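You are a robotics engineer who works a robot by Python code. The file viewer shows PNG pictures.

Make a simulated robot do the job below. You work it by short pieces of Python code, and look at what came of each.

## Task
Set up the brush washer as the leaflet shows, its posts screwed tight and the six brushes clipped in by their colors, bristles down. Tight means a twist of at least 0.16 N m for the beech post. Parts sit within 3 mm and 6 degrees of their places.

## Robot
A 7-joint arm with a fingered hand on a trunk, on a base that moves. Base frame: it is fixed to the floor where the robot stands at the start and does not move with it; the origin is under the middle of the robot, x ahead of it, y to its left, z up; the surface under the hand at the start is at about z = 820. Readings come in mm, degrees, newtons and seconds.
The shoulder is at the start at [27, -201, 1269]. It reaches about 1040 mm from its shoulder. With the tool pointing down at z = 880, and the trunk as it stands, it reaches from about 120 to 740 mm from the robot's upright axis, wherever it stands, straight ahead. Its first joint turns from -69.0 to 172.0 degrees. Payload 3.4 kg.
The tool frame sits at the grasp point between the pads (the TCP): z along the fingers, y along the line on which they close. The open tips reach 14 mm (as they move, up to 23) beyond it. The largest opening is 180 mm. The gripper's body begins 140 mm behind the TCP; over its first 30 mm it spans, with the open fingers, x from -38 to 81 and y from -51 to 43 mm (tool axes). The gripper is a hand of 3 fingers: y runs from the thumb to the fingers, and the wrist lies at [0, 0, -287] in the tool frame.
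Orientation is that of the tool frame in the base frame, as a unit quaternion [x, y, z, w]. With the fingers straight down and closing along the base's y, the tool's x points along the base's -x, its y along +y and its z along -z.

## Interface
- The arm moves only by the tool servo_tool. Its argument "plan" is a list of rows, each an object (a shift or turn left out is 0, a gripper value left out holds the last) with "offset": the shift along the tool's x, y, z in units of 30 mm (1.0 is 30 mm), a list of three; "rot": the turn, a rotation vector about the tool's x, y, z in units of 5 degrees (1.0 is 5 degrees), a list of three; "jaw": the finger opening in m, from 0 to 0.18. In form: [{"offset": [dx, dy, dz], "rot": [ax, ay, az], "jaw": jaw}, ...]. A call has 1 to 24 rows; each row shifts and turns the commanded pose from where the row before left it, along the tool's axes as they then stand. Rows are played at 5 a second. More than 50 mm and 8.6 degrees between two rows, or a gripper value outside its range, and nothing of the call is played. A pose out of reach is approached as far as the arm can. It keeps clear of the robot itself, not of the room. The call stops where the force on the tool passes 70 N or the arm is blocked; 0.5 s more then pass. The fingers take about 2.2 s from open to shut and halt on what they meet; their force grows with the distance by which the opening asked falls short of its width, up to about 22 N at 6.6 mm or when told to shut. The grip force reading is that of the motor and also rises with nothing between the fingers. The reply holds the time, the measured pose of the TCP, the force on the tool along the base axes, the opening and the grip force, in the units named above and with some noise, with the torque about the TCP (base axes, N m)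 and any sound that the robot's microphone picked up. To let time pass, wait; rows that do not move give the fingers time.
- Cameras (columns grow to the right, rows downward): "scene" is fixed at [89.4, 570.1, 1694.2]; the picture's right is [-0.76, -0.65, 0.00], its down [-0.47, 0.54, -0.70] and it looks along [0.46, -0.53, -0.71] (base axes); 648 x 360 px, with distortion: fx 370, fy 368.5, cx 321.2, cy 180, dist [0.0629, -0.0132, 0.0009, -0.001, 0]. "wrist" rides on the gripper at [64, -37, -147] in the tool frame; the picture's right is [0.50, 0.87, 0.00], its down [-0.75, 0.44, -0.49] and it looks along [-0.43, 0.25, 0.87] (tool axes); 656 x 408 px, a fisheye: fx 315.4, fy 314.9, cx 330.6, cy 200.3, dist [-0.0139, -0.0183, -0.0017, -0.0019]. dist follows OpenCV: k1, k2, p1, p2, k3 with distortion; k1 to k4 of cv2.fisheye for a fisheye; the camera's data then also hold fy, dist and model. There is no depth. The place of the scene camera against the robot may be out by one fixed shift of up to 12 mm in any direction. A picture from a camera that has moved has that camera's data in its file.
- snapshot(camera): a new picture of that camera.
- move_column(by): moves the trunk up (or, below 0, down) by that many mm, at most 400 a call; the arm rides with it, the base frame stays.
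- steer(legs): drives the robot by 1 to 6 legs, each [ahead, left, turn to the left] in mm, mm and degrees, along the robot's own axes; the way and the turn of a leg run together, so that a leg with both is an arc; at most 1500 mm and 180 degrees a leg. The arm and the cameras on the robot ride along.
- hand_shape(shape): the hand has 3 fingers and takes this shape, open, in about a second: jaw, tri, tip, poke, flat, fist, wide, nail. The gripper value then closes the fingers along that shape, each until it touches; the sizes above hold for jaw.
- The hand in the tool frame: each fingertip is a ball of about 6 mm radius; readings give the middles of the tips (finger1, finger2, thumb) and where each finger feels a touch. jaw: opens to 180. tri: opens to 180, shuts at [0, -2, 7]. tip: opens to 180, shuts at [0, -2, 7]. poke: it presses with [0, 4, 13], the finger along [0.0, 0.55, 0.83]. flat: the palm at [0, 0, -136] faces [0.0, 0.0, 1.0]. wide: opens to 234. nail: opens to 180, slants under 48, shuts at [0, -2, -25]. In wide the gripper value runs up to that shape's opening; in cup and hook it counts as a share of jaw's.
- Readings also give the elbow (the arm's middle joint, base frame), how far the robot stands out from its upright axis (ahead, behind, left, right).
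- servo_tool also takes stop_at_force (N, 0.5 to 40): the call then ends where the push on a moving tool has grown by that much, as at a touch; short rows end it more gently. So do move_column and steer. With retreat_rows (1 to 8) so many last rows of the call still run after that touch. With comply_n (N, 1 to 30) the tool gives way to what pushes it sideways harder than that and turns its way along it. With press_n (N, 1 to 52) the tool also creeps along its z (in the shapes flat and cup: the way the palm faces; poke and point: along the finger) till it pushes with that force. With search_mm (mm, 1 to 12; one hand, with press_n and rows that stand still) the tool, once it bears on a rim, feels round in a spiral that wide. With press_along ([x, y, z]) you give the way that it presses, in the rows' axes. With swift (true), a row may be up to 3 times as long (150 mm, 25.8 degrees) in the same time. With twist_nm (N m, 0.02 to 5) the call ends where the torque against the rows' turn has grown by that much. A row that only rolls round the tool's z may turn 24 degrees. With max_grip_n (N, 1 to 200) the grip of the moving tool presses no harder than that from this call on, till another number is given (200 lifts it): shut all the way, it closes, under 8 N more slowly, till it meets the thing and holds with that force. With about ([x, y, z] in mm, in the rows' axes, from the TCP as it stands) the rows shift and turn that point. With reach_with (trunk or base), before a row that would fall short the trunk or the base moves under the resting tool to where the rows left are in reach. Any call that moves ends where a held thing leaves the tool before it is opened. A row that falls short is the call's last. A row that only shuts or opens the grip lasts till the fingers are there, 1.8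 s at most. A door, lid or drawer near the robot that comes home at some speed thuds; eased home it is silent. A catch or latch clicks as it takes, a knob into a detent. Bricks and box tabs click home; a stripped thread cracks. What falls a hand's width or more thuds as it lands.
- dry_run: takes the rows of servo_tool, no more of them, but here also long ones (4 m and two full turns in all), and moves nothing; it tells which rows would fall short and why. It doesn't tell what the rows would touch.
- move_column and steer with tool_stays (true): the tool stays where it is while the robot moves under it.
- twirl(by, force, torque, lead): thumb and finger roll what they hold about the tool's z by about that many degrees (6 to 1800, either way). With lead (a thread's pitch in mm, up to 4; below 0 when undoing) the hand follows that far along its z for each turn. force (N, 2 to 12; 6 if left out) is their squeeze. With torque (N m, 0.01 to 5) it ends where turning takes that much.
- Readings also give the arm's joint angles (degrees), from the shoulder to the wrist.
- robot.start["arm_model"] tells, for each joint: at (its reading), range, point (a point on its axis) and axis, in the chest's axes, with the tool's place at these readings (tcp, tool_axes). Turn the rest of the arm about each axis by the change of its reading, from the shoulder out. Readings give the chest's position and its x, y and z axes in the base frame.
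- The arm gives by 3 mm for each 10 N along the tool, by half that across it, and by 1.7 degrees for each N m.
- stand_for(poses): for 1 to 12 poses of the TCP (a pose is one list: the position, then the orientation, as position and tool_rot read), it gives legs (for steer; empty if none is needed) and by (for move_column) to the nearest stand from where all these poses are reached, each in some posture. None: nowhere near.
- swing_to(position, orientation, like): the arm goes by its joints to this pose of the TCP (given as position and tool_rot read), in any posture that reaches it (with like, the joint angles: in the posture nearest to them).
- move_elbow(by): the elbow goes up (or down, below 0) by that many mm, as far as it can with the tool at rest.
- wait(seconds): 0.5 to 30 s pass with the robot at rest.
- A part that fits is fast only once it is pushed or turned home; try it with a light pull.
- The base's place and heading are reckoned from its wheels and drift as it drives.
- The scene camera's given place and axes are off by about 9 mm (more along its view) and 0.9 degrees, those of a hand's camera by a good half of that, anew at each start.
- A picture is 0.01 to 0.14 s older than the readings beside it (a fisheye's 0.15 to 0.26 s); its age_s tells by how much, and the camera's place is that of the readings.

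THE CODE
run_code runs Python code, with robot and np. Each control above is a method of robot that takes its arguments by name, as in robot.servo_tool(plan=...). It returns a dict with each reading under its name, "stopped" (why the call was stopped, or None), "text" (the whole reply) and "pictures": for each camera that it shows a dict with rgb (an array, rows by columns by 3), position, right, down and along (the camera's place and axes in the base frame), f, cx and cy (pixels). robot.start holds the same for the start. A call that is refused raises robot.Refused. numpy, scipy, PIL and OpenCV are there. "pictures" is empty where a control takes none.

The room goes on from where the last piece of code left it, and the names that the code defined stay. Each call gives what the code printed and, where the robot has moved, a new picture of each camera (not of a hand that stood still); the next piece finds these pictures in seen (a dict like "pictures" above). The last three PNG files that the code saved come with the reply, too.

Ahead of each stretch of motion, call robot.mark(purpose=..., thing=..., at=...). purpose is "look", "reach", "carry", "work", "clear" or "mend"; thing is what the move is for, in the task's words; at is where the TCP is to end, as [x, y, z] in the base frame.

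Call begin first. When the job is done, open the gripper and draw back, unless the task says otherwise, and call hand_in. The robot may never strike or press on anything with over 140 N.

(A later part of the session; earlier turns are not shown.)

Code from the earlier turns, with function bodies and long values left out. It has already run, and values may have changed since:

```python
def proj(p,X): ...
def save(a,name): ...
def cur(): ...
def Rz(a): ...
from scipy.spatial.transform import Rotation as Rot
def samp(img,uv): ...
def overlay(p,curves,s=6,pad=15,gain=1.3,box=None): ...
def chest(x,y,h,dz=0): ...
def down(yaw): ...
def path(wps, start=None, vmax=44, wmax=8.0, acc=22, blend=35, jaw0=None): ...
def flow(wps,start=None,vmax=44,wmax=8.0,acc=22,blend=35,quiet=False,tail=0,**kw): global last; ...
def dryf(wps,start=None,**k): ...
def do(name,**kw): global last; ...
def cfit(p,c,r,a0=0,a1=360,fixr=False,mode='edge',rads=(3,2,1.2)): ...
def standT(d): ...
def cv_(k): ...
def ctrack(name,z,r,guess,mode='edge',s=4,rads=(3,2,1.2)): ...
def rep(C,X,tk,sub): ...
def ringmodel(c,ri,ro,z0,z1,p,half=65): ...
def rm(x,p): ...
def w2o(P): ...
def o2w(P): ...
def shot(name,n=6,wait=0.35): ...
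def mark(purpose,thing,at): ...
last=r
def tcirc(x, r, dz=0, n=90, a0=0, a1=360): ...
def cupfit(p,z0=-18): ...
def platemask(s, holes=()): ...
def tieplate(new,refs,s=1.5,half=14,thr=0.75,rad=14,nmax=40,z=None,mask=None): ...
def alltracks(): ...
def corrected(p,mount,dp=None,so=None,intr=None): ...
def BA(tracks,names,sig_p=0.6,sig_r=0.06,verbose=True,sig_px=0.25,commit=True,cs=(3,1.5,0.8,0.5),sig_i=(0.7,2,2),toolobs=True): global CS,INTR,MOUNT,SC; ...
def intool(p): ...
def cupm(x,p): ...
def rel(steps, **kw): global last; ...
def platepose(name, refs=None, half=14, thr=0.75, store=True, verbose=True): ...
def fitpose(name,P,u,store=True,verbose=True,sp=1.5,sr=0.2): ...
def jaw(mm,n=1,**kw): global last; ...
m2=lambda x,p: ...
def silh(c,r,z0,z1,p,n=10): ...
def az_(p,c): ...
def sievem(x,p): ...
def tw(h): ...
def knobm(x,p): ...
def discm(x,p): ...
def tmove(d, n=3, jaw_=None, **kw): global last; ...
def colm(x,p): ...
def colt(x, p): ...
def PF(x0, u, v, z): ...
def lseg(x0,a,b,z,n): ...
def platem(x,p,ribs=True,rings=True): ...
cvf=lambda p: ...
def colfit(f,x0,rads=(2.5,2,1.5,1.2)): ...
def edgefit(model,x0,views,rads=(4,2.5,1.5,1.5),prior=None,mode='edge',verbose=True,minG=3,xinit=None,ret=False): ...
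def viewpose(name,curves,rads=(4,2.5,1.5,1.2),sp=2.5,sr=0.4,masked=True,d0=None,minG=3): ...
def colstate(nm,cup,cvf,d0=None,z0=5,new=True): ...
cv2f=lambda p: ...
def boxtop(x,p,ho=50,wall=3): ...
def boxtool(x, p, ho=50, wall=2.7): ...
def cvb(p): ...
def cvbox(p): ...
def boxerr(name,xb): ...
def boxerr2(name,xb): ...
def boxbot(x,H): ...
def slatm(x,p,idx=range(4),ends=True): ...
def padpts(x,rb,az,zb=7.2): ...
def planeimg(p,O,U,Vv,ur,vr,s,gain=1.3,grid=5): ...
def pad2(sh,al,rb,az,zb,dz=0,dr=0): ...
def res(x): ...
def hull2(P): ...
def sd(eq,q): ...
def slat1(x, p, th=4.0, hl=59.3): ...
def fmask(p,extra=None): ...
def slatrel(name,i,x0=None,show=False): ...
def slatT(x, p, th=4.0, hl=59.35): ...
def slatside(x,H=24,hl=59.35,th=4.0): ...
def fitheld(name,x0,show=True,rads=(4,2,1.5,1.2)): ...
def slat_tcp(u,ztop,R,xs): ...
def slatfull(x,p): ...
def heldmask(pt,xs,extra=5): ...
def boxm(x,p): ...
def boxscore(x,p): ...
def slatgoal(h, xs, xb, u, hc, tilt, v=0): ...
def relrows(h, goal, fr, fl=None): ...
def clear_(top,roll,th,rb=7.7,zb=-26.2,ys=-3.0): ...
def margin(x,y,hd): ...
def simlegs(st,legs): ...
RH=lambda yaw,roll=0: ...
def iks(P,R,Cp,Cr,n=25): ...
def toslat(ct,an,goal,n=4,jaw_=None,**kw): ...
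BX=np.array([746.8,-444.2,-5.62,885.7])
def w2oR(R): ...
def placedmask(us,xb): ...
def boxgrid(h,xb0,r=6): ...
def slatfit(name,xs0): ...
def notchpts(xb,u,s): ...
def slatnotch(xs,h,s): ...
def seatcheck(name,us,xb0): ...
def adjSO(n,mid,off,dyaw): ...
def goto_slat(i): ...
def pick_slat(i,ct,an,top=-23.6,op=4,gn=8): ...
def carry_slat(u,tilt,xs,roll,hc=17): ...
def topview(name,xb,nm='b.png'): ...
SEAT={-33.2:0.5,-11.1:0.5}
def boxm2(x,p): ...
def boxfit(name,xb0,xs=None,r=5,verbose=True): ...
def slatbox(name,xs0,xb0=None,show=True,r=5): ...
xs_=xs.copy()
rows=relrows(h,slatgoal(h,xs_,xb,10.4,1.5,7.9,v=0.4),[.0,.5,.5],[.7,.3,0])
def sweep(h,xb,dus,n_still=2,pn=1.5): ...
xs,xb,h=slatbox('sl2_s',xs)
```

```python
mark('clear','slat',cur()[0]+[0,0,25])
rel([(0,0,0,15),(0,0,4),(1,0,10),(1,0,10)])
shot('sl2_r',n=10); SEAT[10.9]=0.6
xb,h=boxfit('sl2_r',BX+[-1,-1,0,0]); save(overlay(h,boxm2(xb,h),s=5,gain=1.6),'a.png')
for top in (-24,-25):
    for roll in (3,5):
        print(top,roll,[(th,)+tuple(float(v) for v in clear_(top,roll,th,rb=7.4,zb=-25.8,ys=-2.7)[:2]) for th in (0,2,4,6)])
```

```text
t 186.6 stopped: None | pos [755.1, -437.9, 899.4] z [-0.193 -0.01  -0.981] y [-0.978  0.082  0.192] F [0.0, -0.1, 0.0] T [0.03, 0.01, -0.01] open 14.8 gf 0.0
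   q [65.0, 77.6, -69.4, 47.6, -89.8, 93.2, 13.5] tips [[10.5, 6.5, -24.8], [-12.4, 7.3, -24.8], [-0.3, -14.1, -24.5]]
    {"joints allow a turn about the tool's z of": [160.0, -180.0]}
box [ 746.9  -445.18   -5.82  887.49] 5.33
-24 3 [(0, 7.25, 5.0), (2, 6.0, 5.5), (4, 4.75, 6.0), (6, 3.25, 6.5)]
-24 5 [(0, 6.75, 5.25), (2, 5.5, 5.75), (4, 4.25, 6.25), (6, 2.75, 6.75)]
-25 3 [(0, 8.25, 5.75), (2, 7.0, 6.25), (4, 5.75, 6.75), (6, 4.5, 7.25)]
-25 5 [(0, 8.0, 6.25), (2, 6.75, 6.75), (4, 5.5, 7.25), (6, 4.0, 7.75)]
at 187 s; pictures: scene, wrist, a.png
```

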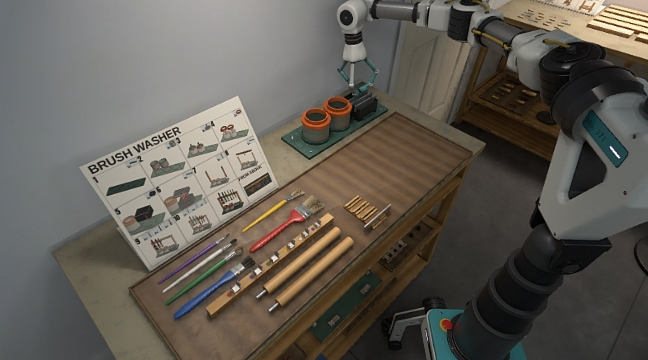

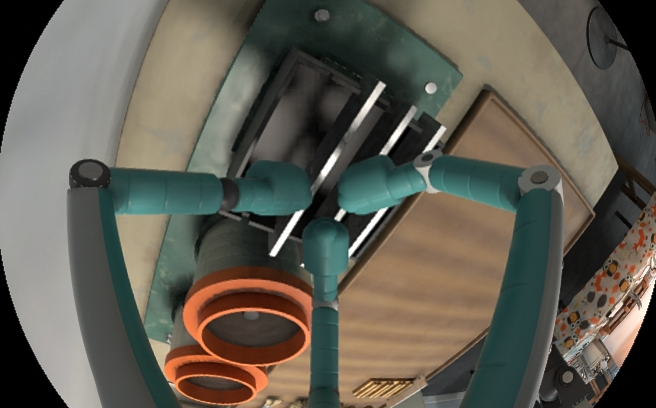

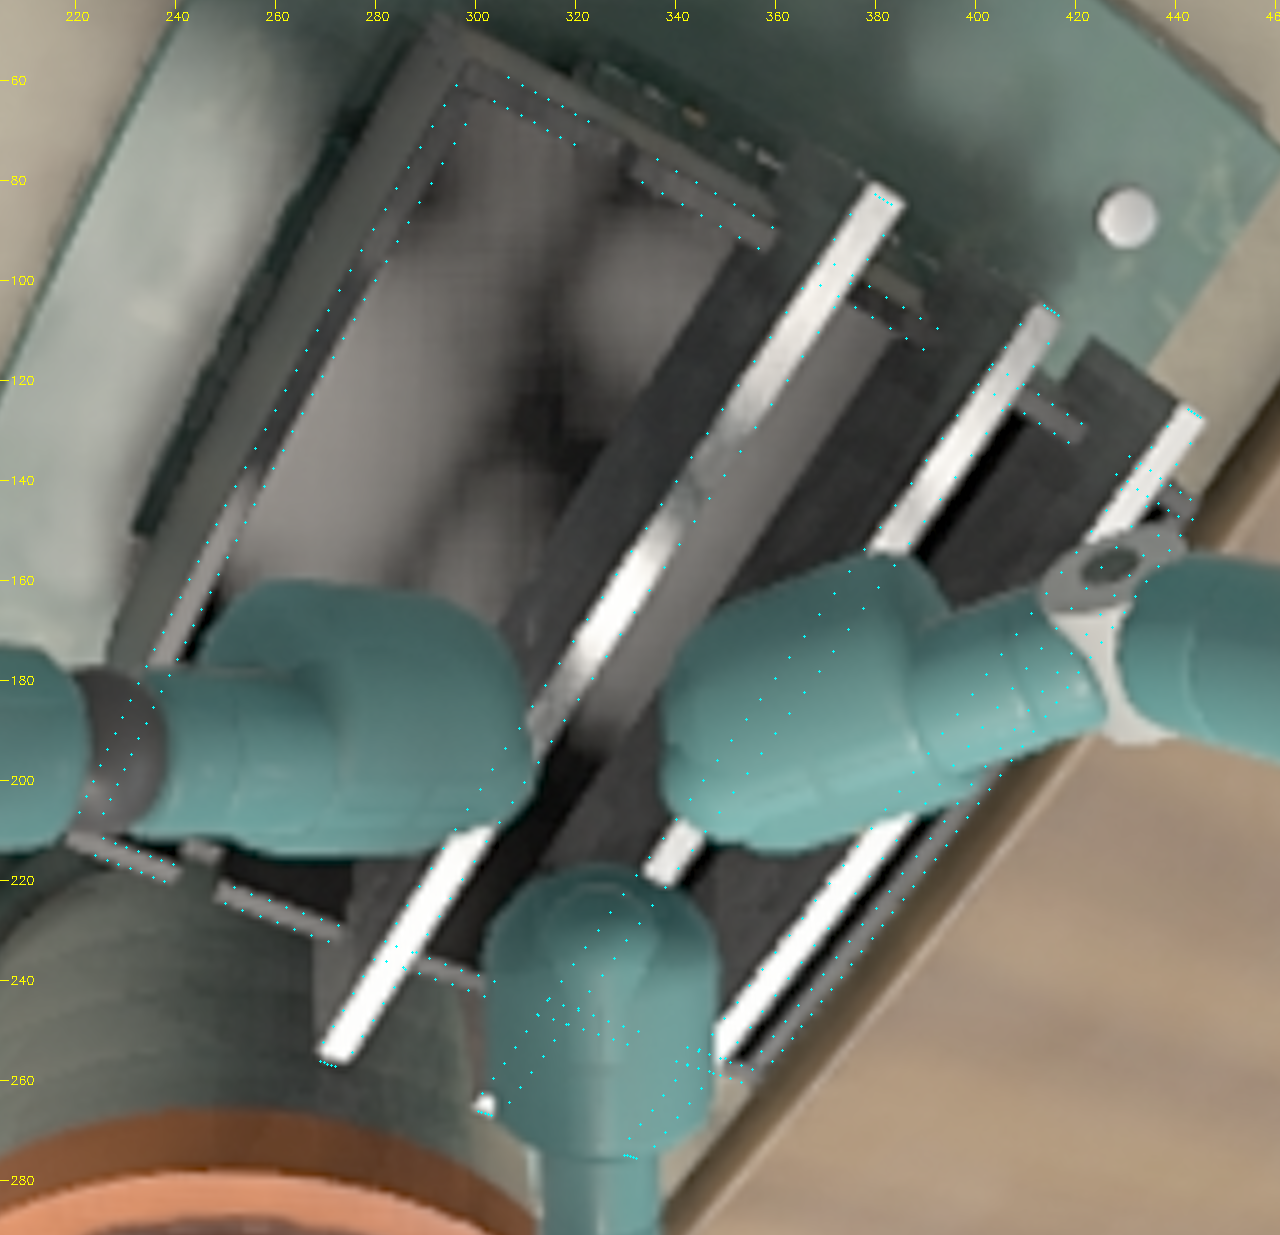

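```python
goto_slat(3)
h=shot('sl3_b'); ct,an=slatrel('sl3_b',3,show=True)
```

```text
t 191.4 stopped: None | pos [379.4, -45.5, 859.5] z [-0.002 -0.007 -1.   ] y [-0.997  0.081  0.001] F [-0.1, -0.7, -0.1] T [0.01, -0.02, 0.05] open 14.7 gf 0.0
   q [62.0, 52.7, -75.3, 120.5, -109.5, 91.5, 109.7] tips [[10.5, 6.5, -24.8], [-12.4, 7.3, -24.8], [-0.3, -14.1, -24.5]]
    {"joints allow a turn about the tool's z of": [70.0, -280.0]}
[429.44 -54.89  -4.57 856.33  30.18   3.82  59.39] n 45 med 0.1
[384.3  -51.3   -4.56 856.33] n 72 med 0.23
slat top in tool [ 0.74 -4.38  4.41] turn -0.31 pitch 0.41
at 191 s; pictures: scene, wrist, a.png
```

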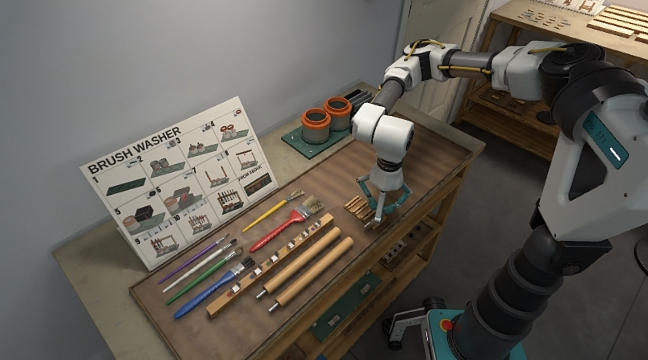

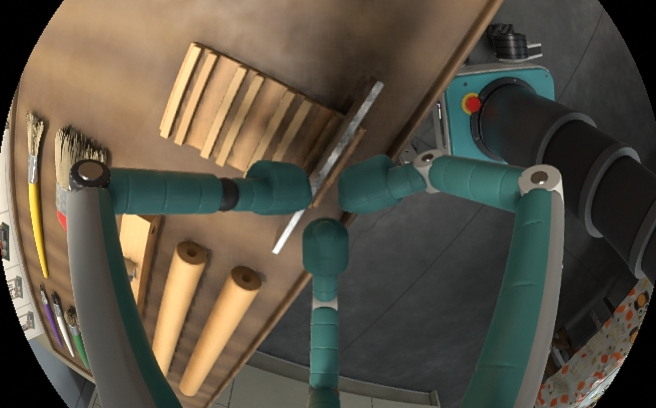

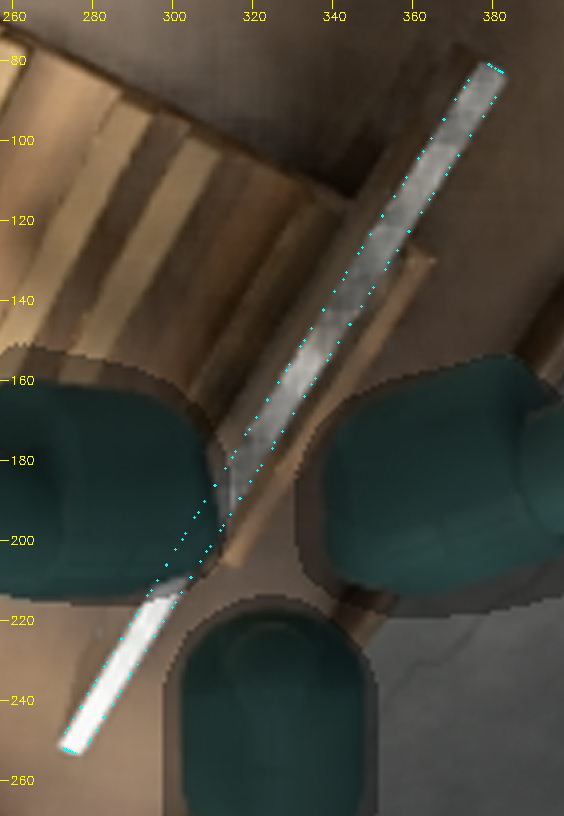

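```python
xs=pick_slat(3,ct,an,top=-23.6,op=3.7)
```

```text
t 192.6 stopped: None | pos [380.1, -45.6, 846.9] z [-0.002 -0.007 -1.   ] y [-0.997  0.081  0.001] F [-0.3, 0.1, -0.6] T [0.01, 0.01, -0.04] open 14.7 gf 0.1
   q [60.9, 52.7, -75.8, 119.8, -110.8, 90.3, 109.2] tips [[10.5, 6.5, -24.8], [-12.4, 7.3, -24.8], [-0.3, -14.1, -24.5]]
    {"joints allow a turn about the tool's z of": [80.0, -280.0]}
[428.51 -54.57  -4.55 854.71  30.18   3.82  59.38] n 47 med 0.09
[383.4  -51.    -4.58 854.71] n 79 med 0.2
slat top in tool [-0.33 -3.7  -7.2 ] turn -0.3 pitch 0.46
t 193.9 stopped: None | pos [379.0, -46.3, 829.4] z [-0.003 -0.008 -1.   ] y [-0.997  0.081  0.002] F [-0.1, 0.5, -0.8] T [-0.02, -0.02, 0.03] open 14.7 gf 0.1
   q [59.4, 52.4, -76.6, 118.9, -112.6, 88.9, 108.9] tips [[10.5, 6.5, -24.8], [-12.4, 7.3, -24.8], [-0.3, -14.1, -24.5]]
    {"joints allow a turn about the tool's z of": [70.0, -280.0]}
[429.14 -55.09  -4.48 853.46  30.18   3.77  59.37] n 47 med 0.1
[383.95 -51.59  -4.47 853.46] n 77 med 0.2
slat top in tool [ -0.34  -4.19 -23.33] turn -0.38 pitch 0.48
t 195.0 stopped: None | pos [379.0, -46.2, 829.2] z [-0.002 -0.007 -1.   ] y [-0.997  0.081  0.001] F [-0.8, -0.7, 0.9] T [-0.01, 0.0, 0.0] open 5.5 gf 7.0
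   q [59.4, 52.4, -76.6, 118.9, -112.6, 88.8, 108.9] tips [[6.2, 4.3, -25.7], [-6.2, 4.3, -26.2], [-0.1, -9.0, -26.5]]
    {'mean force': [0.05, -0.07, -0.14], 'touch': [[3.0, 1.0, -23.3], [-3.4, 0.9, -24.0], [-0.3, -4.9, -24.5]], "joints allow a turn about the tool's z of": [70.0, -280.0]}
slat in hand [  0.    -2.39 -27.57  -0.41  -0.3    4.93]
at 195 s; pictures: scene, wrist, a.png
```

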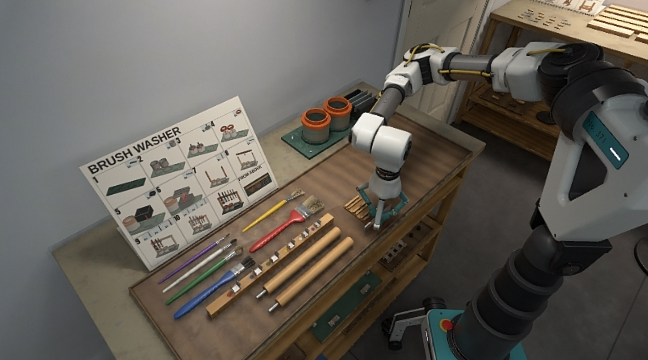

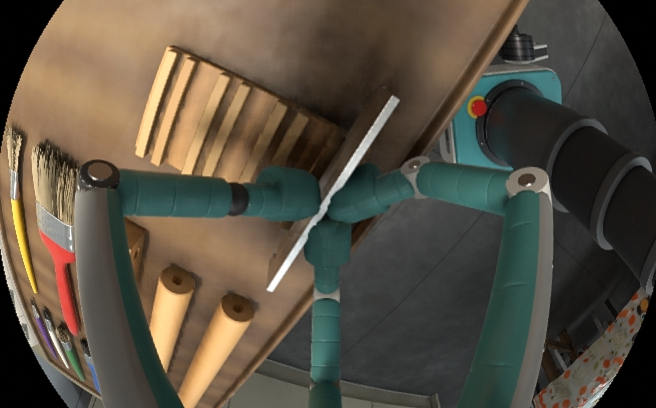

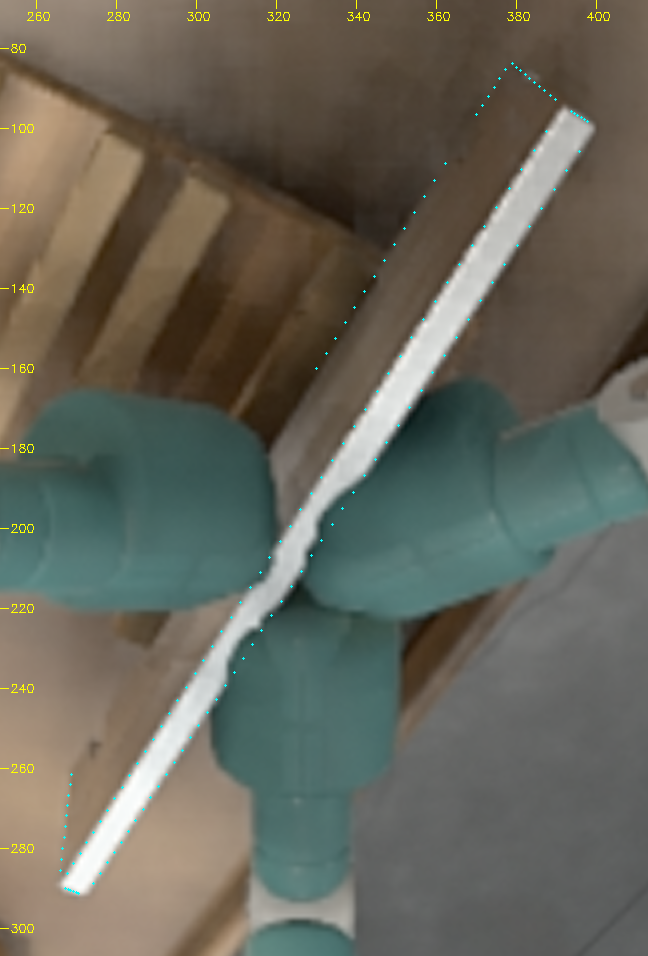

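```python
mark('mend','slat',cur()[0]+[0,0,2.5])
rel([(0,0,0,11),(0,0,2.6),(0,0,0),(0,0,0,3.8),(0,0,0)],max_grip_n=8)
shot('sl3_c2'); xs,pt=slatfit('sl3_c2',xs+[0,0,2.5,0,0,0]); save(overlay(pt,slatfull(xs,pt),s=4,gain=1.5),'a.png')
```

```text
t 197.6 stopped: None | pos [379.5, -45.8, 832.9] z [-0.002 -0.007 -1.   ] y [-0.997  0.081  0.001] F [0.1, 0.6, 1.2] T [0.01, 0.0, 0.0] open 5.8 gf 7.6
   q [59.6, 52.4, -76.4, 119.0, -112.3, 89.2, 108.9] tips [[4.9, 3.8, -25.5], [-5.0, 4.1, -27.0], [-0.1, -9.0, -26.5]]
    {'mean force': [-0.29, -0.19, 0.26], 'touch': [[2.5, 0.1, -22.4], [-2.0, 0.7, -22.7], [0.5, -5.4, -23.2]], "joints allow a turn about the tool's z of": [70.0, -280.0]}
slat in hand [  0.64  -3.31 -23.02  -0.48  -0.09   3.39]
at 198 s; pictures: scene, wrist, a.png
```

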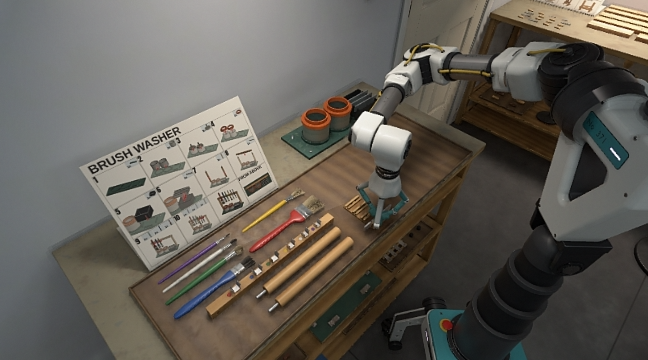

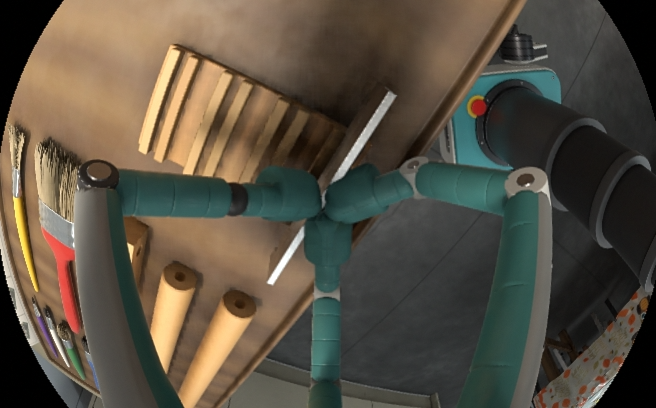

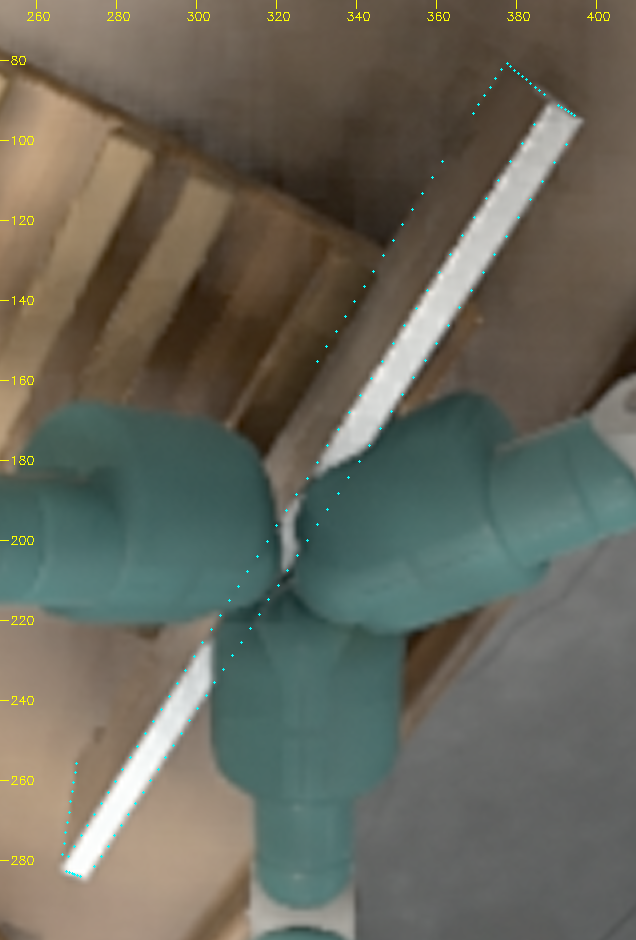

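```python
rel([(0,0,0,11),(0,0,-1.4),(0,0,0)])
shot('sl3_g3'); ct,an=slatrel('sl3_g3',3); pt=intool(cv_('sl3_g3'))
for k in ('sl2_g','sl3_g','sl3_g3','sl1_g','sl0_g'):
    p=intool(cv_(k)); x=edgefit(slatT,[0,-3.7,-23.5,0,-0.1,0],[p],rads=(3,2,1.5,1.2),prior=[3,3,3,2,.05,.01],minG=15,verbose=False); print(k,x.round(2))
```

```text
t 198.9 stopped: None | pos [380.5, -44.3, 831.8] z [-0.002 -0.007 -1.   ] y [-0.997  0.081  0.001] F [-0.8, -0.7, 0.0] T [0.01, -0.03, -0.01] open 9.8 gf 0.1
   q [59.5, 52.4, -76.4, 118.9, -112.4, 89.1, 108.9] tips [[6.8, 4.7, -26.2], [-7.5, 5.1, -25.9], [0.3, -11.9, -26.6]]
    {"joints allow a turn about the tool's z of": [70.0, -280.0]}
[428.11 -55.23  -4.49 854.44  30.18   3.76  59.38] n 36 med 0.12
[382.95 -51.64  -4.47 854.44] n 58 med 0.28
slat top in tool [  0.29  -2.86 -22.64] turn -0.44 pitch 0.38
sl2_g [  0.55  -3.09 -23.2   -0.15  -0.1    0.  ]
sl3_g [ -0.36  -4.29 -23.73  -0.46  -0.1    0.  ]
sl3_g3 [  0.28  -2.93 -22.91  -0.51  -0.1    0.  ]
sl1_g [ -0.83  -3.83 -23.02   0.16  -0.1    0.  ]
sl0_g [  0.62  -4.03 -23.71  -0.06  -0.1    0.  ]
at 199 s; pictures: scene, wrist
```

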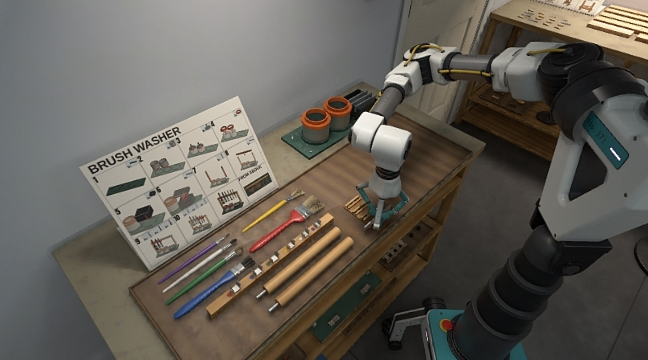

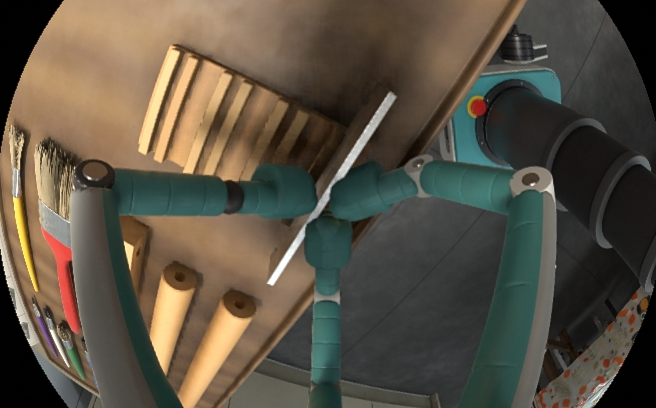

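```python
jaw(3.8,2,max_grip_n=8)
shot('sl3_c3'); xs,pt=slatfit('sl3_c3',np.array([0.3,-2.8,-24.3,-0.4,0,4]))
if -26<xs[2]<-23.7:
    mark('carry','slat',w2o(PF(BX[:3],33,0,873)))
    rel([(0,0,2),(0,0,3),(0,0,0)])
    shot('sl3_d'); xs2,pt=slatfit('sl3_d',xs)
    if xs2[2]<xs[2]+0.8 and last.get('touch') and all(last['touch']):
        carry_slat(32.6,2.5,xs2,4.5,hc=15)
        shot('sl3_h',n=10); xs,xb,h=slatbox('sl3_h',xs2)
```

```text
t 199.6 stopped: None | pos [380.5, -44.3, 831.5] z [-0.002 -0.007 -1.   ] y [-0.997  0.081  0.001] F [-0.3, 0.1, 0.2] T [0.01, -0.02, 0.01] open 6.8 gf 8.0
   q [59.5, 52.4, -76.5, 118.9, -112.4, 89.0, 108.9] tips [[5.2, 3.6, -26.4], [-5.7, 3.9, -26.1], [0.5, -9.1, -26.2]]
    {'mean force': [0.02, 0.06, 0.09], 'touch': [[1.6, 0.6, -23.0], [-2.2, 1.7, -22.4], [-0.1, -5.0, -25.8]], "joints allow a turn about the tool's z of": [70.0, -280.0]}
slat in hand [  0.08  -3.41 -24.16  -0.42  -0.66   2.89]
t 200.8 stopped: None | pos [379.4, -44.1, 836.8] z [-0.002 -0.007 -1.   ] y [-0.997  0.081  0.001] F [-0.2, 0.1, -0.7] T [-0.02, -0.01, 0.0] open 4.6 gf 3.7
   q [59.9, 52.3, -76.1, 119.1, -111.9, 89.6, 109.0] tips [[5.1, 3.9, -25.9], [-5.7, 3.9, -26.1], [0.7, -10.4, -24.7]]
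    {'touch': [[3.4, 0.5, -23.1], [-3.4, 2.1, -23.5], [0.3, -5.0, -24.5]], "joints allow a turn about the tool's z of": [80.0, -280.0]}
slat in hand [  0.05  -3.54 -24.06  -0.71  -0.55   6.94]
[ 776.18879066 -440.53750086  894.53557994]
t 206.1 stopped: None | pos [778.2, -439.5, 895.6] z [-0.114  0.01  -0.993] y [-0.988  0.104  0.114] F [0.2, 0.5, -0.5] T [-0.03, 0.01, -0.06] open 4.3 gf 2.9
   q [58.3, 77.0, -61.0, 46.3, -91.9, 89.1, 13.3] tips [[4.4, 4.0, -25.1], [-6.1, 4.1, -24.9], [0.7, -10.4, -24.7]]
    {'touch': [[1.7, 1.9, -22.8], [-3.1, 1.6, -23.4], [0.3, -5.1, -23.0]], "joints allow a turn about the tool's z of": [160.0, -180.0]}
slat in hand [ -0.    -3.54 -23.2    0.86  -2.27   7.69]
box [ 745.4  -444.76   -5.87  887.63] 5.04
ceilings in box frame [ 35.36 -47.46  13.56] [37.39 49.75 17.22] tilt -1.1
at 206 s; pictures: scene, wrist, a.png
```

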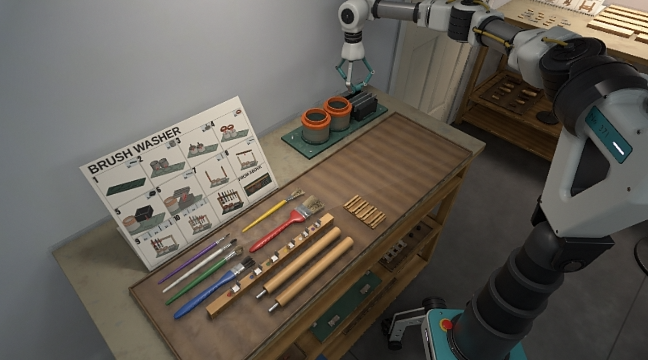

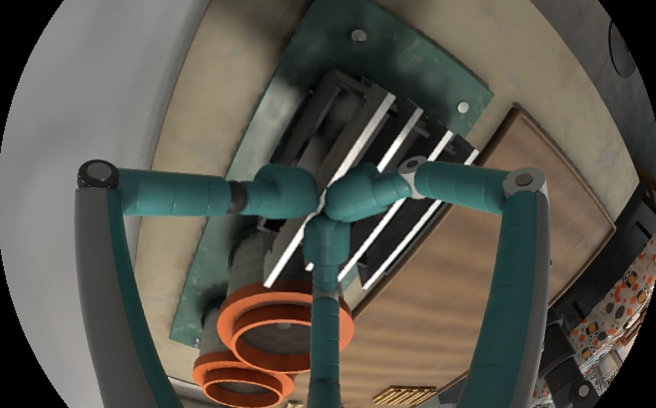

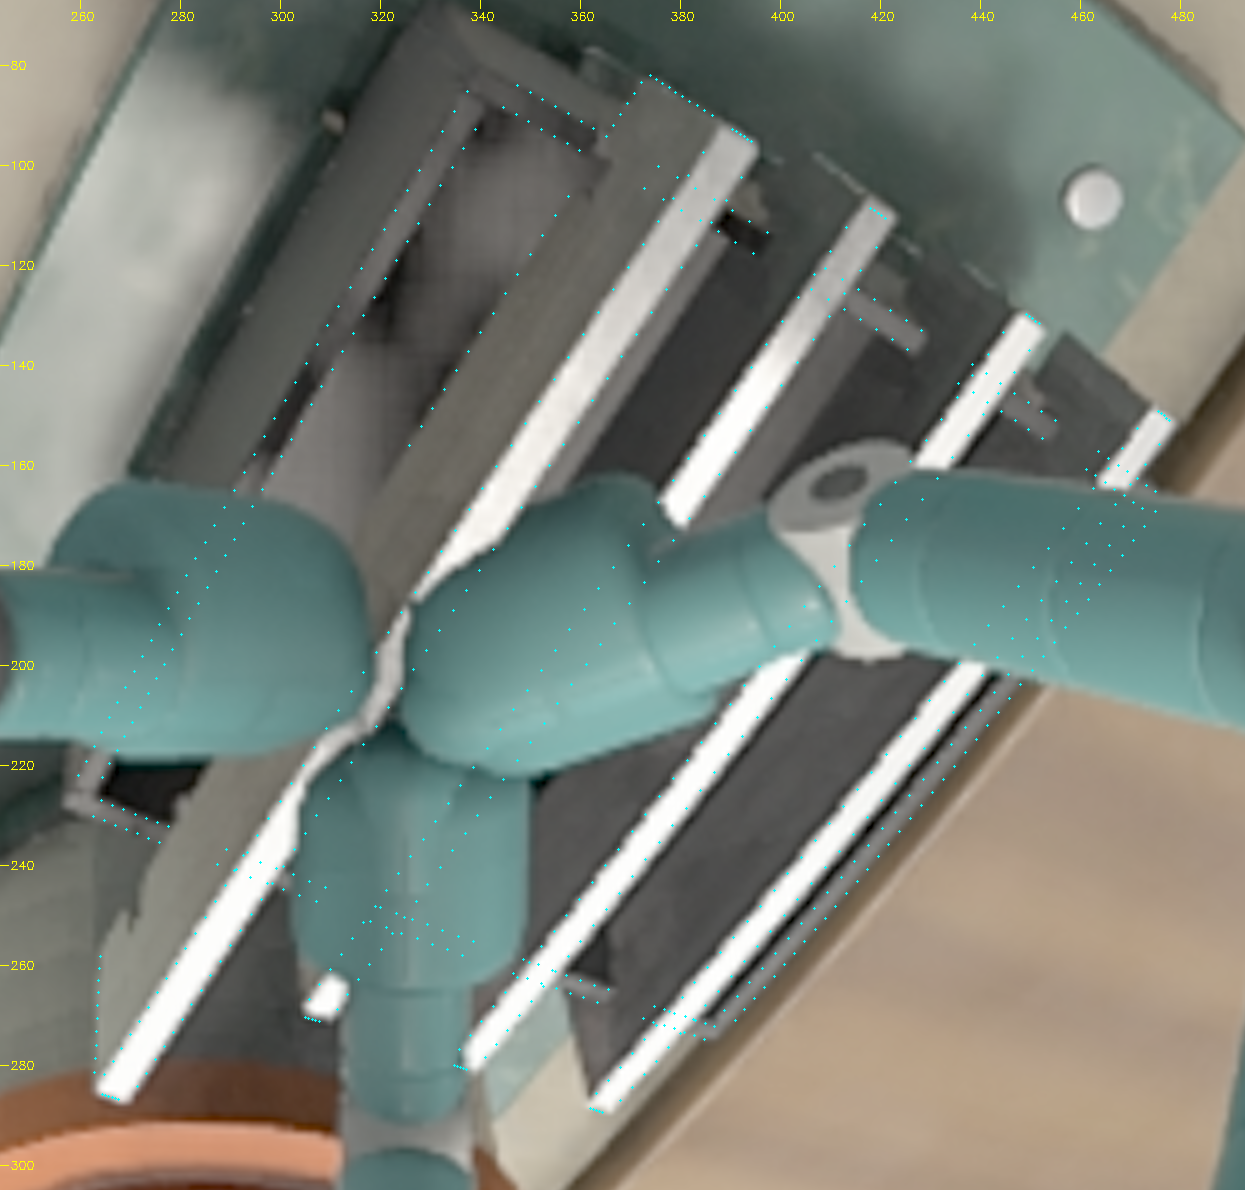

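```python
rows=relrows(h,slatgoal(h,xs,xb,32.9,3.5,0.3,v=0.7),[.15,.35,.35,.15],[.55,.45,0,0]); do('servo_tool',plan=rows)
shot('sl3_h2',n=12); xs,xb,h=slatbox('sl3_h2',xs); topview('sl3_h2',xb)
```

```text
shift [ -3.65  -0.41 -11.7 ] turn [-1.36  2.27 -0.97]
t 207.2 stopped: None | pos [773.8, -439.8, 884.7] z [-0.145 -0.028 -0.989] y [-0.986  0.083  0.142] F [0.3, 0.4, -0.1] T [-0.04, 0.01, -0.01] open 4.3 gf 1.8
   q [59.0, 74.9, -61.8, 44.3, -94.2, 90.4, 12.1] tips [[4.4, 4.0, -25.1], [-6.1, 4.1, -24.9], [0.7, -10.4, -24.7]]
    {'touch': [[1.8, 1.6, -23.0], [-2.7, 1.4, -22.9], [-0.2, -5.6, -24.1]], "joints allow a turn about the tool's z of": [160.0, -180.0]}
slat in hand [ -0.    -3.6  -23.42   0.77  -1.98   7.75]
box [ 745.86 -444.87   -5.8   884.21] 5.37
ceilings in box frame [ 32.64 -47.87   6.74] [32.34 49.43  6.32] tilt 0.4
at 207 s; pictures: scene, wrist, a.png, b.png
```

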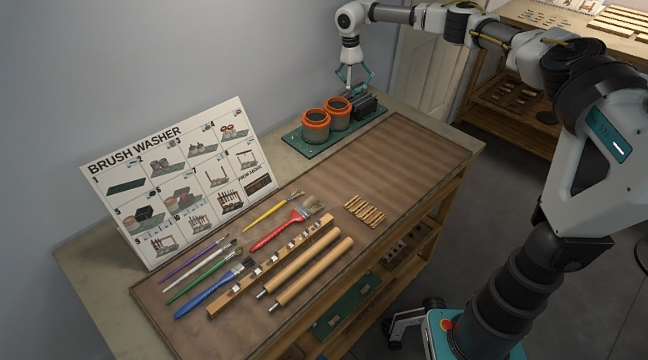

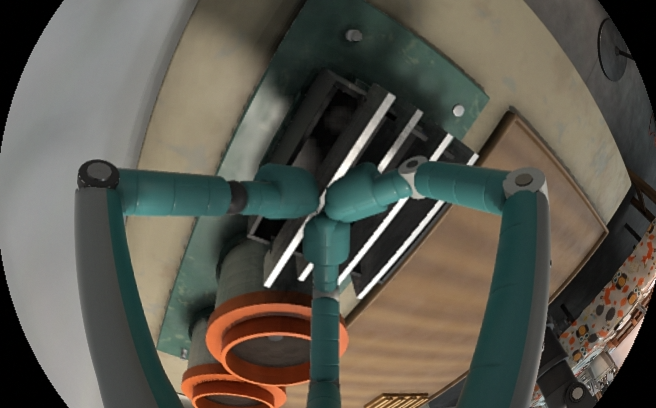

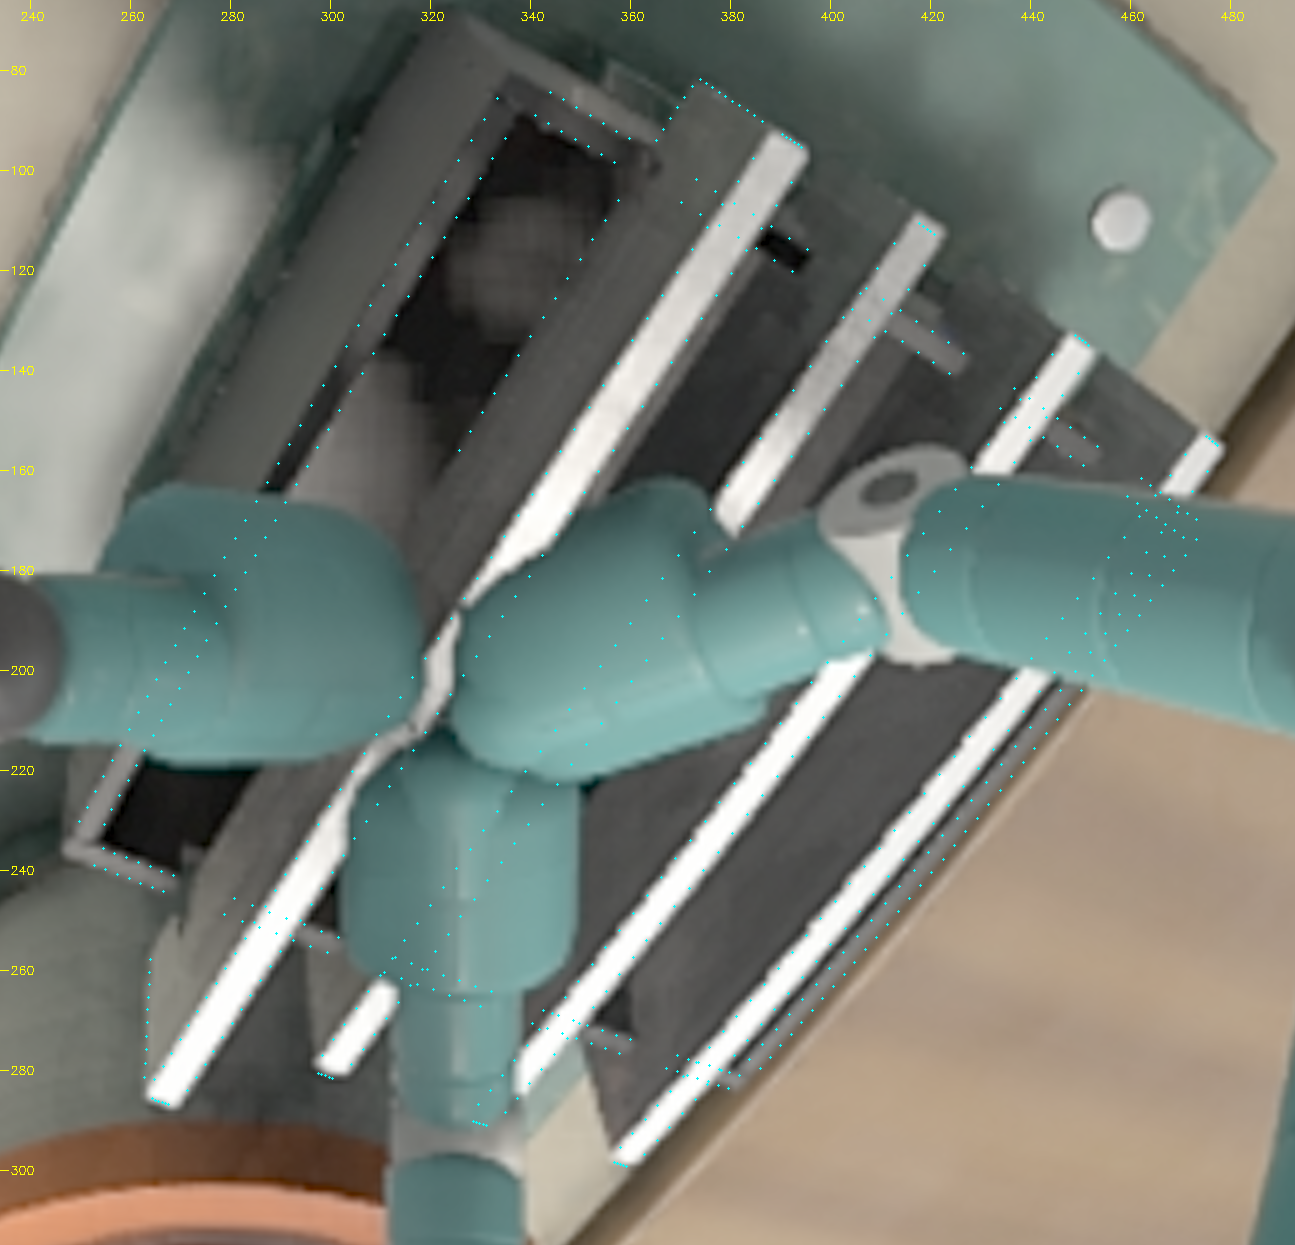

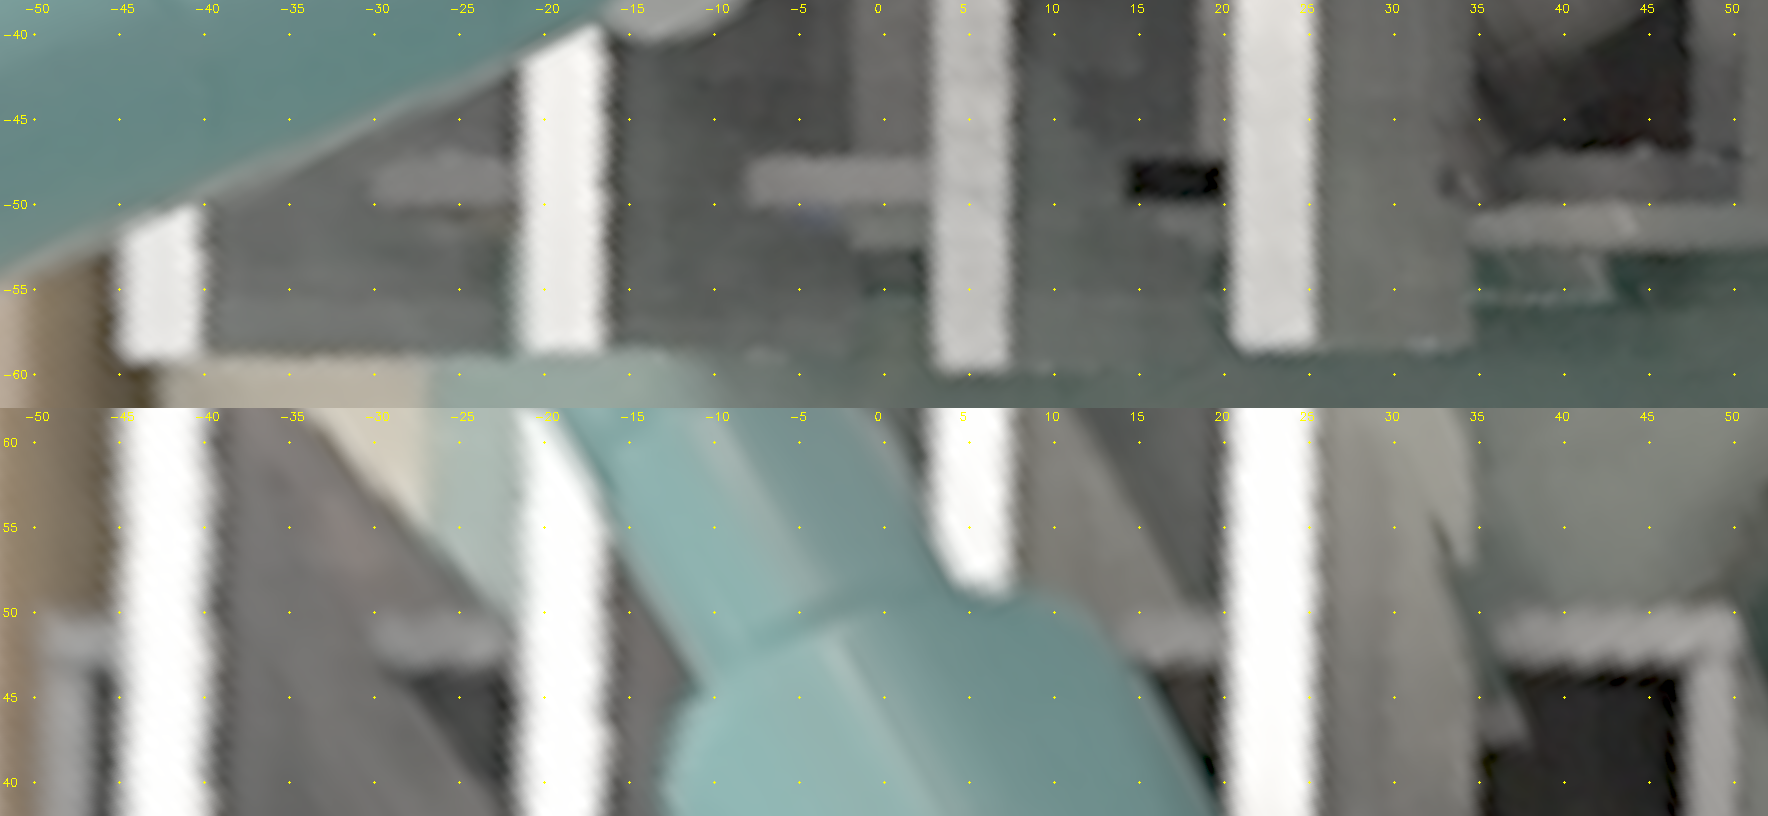

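```python
rows=relrows(h,slatgoal(h,xs,xb,32.7,0.3,0.4,v=0.7),[.35,.4,.25],[.6,.4,0]); 
for r_ in rows: r_['rot']=[0,0,0]
do('servo_tool',plan=rows)
shot('sl3_h3',n=12); xs,xb,h=slatbox('sl3_h3',xs); topview('sl3_h3',xb)
```

```text
shift [ 0.21 -0.06 -6.24] turn [ 0.04 -0.26  0.14]
t 208.2 stopped: None | pos [774.8, -441.1, 878.9] z [-0.145 -0.028 -0.989] y [-0.986  0.083  0.142] F [1.1, -0.3, 0.1] T [0.0, 0.01, 0.0] open 4.3 gf 2.9
   q [58.4, 74.6, -61.9, 43.6, -94.0, 89.7, 11.8] tips [[4.4, 4.0, -25.1], [-6.1, 4.1, -24.9], [0.7, -10.4, -24.7]]
    {'touch': [[3.1, 2.1, -22.7], [-2.5, 1.1, -22.8], [0.8, -4.3, -23.9]], "joints allow a turn about the tool's z of": [160.0, -180.0]}
slat in hand [ -0.01  -3.59 -23.33   0.88  -2.32   7.73]
box [ 746.17 -444.42   -5.84  884.96] 5.75
ceilings in box frame [ 33.22 -48.46  -1.56] [33.18 48.84 -1.47] tilt 0.5
at 208 s; pictures: scene, wrist, a.png, b.png
```

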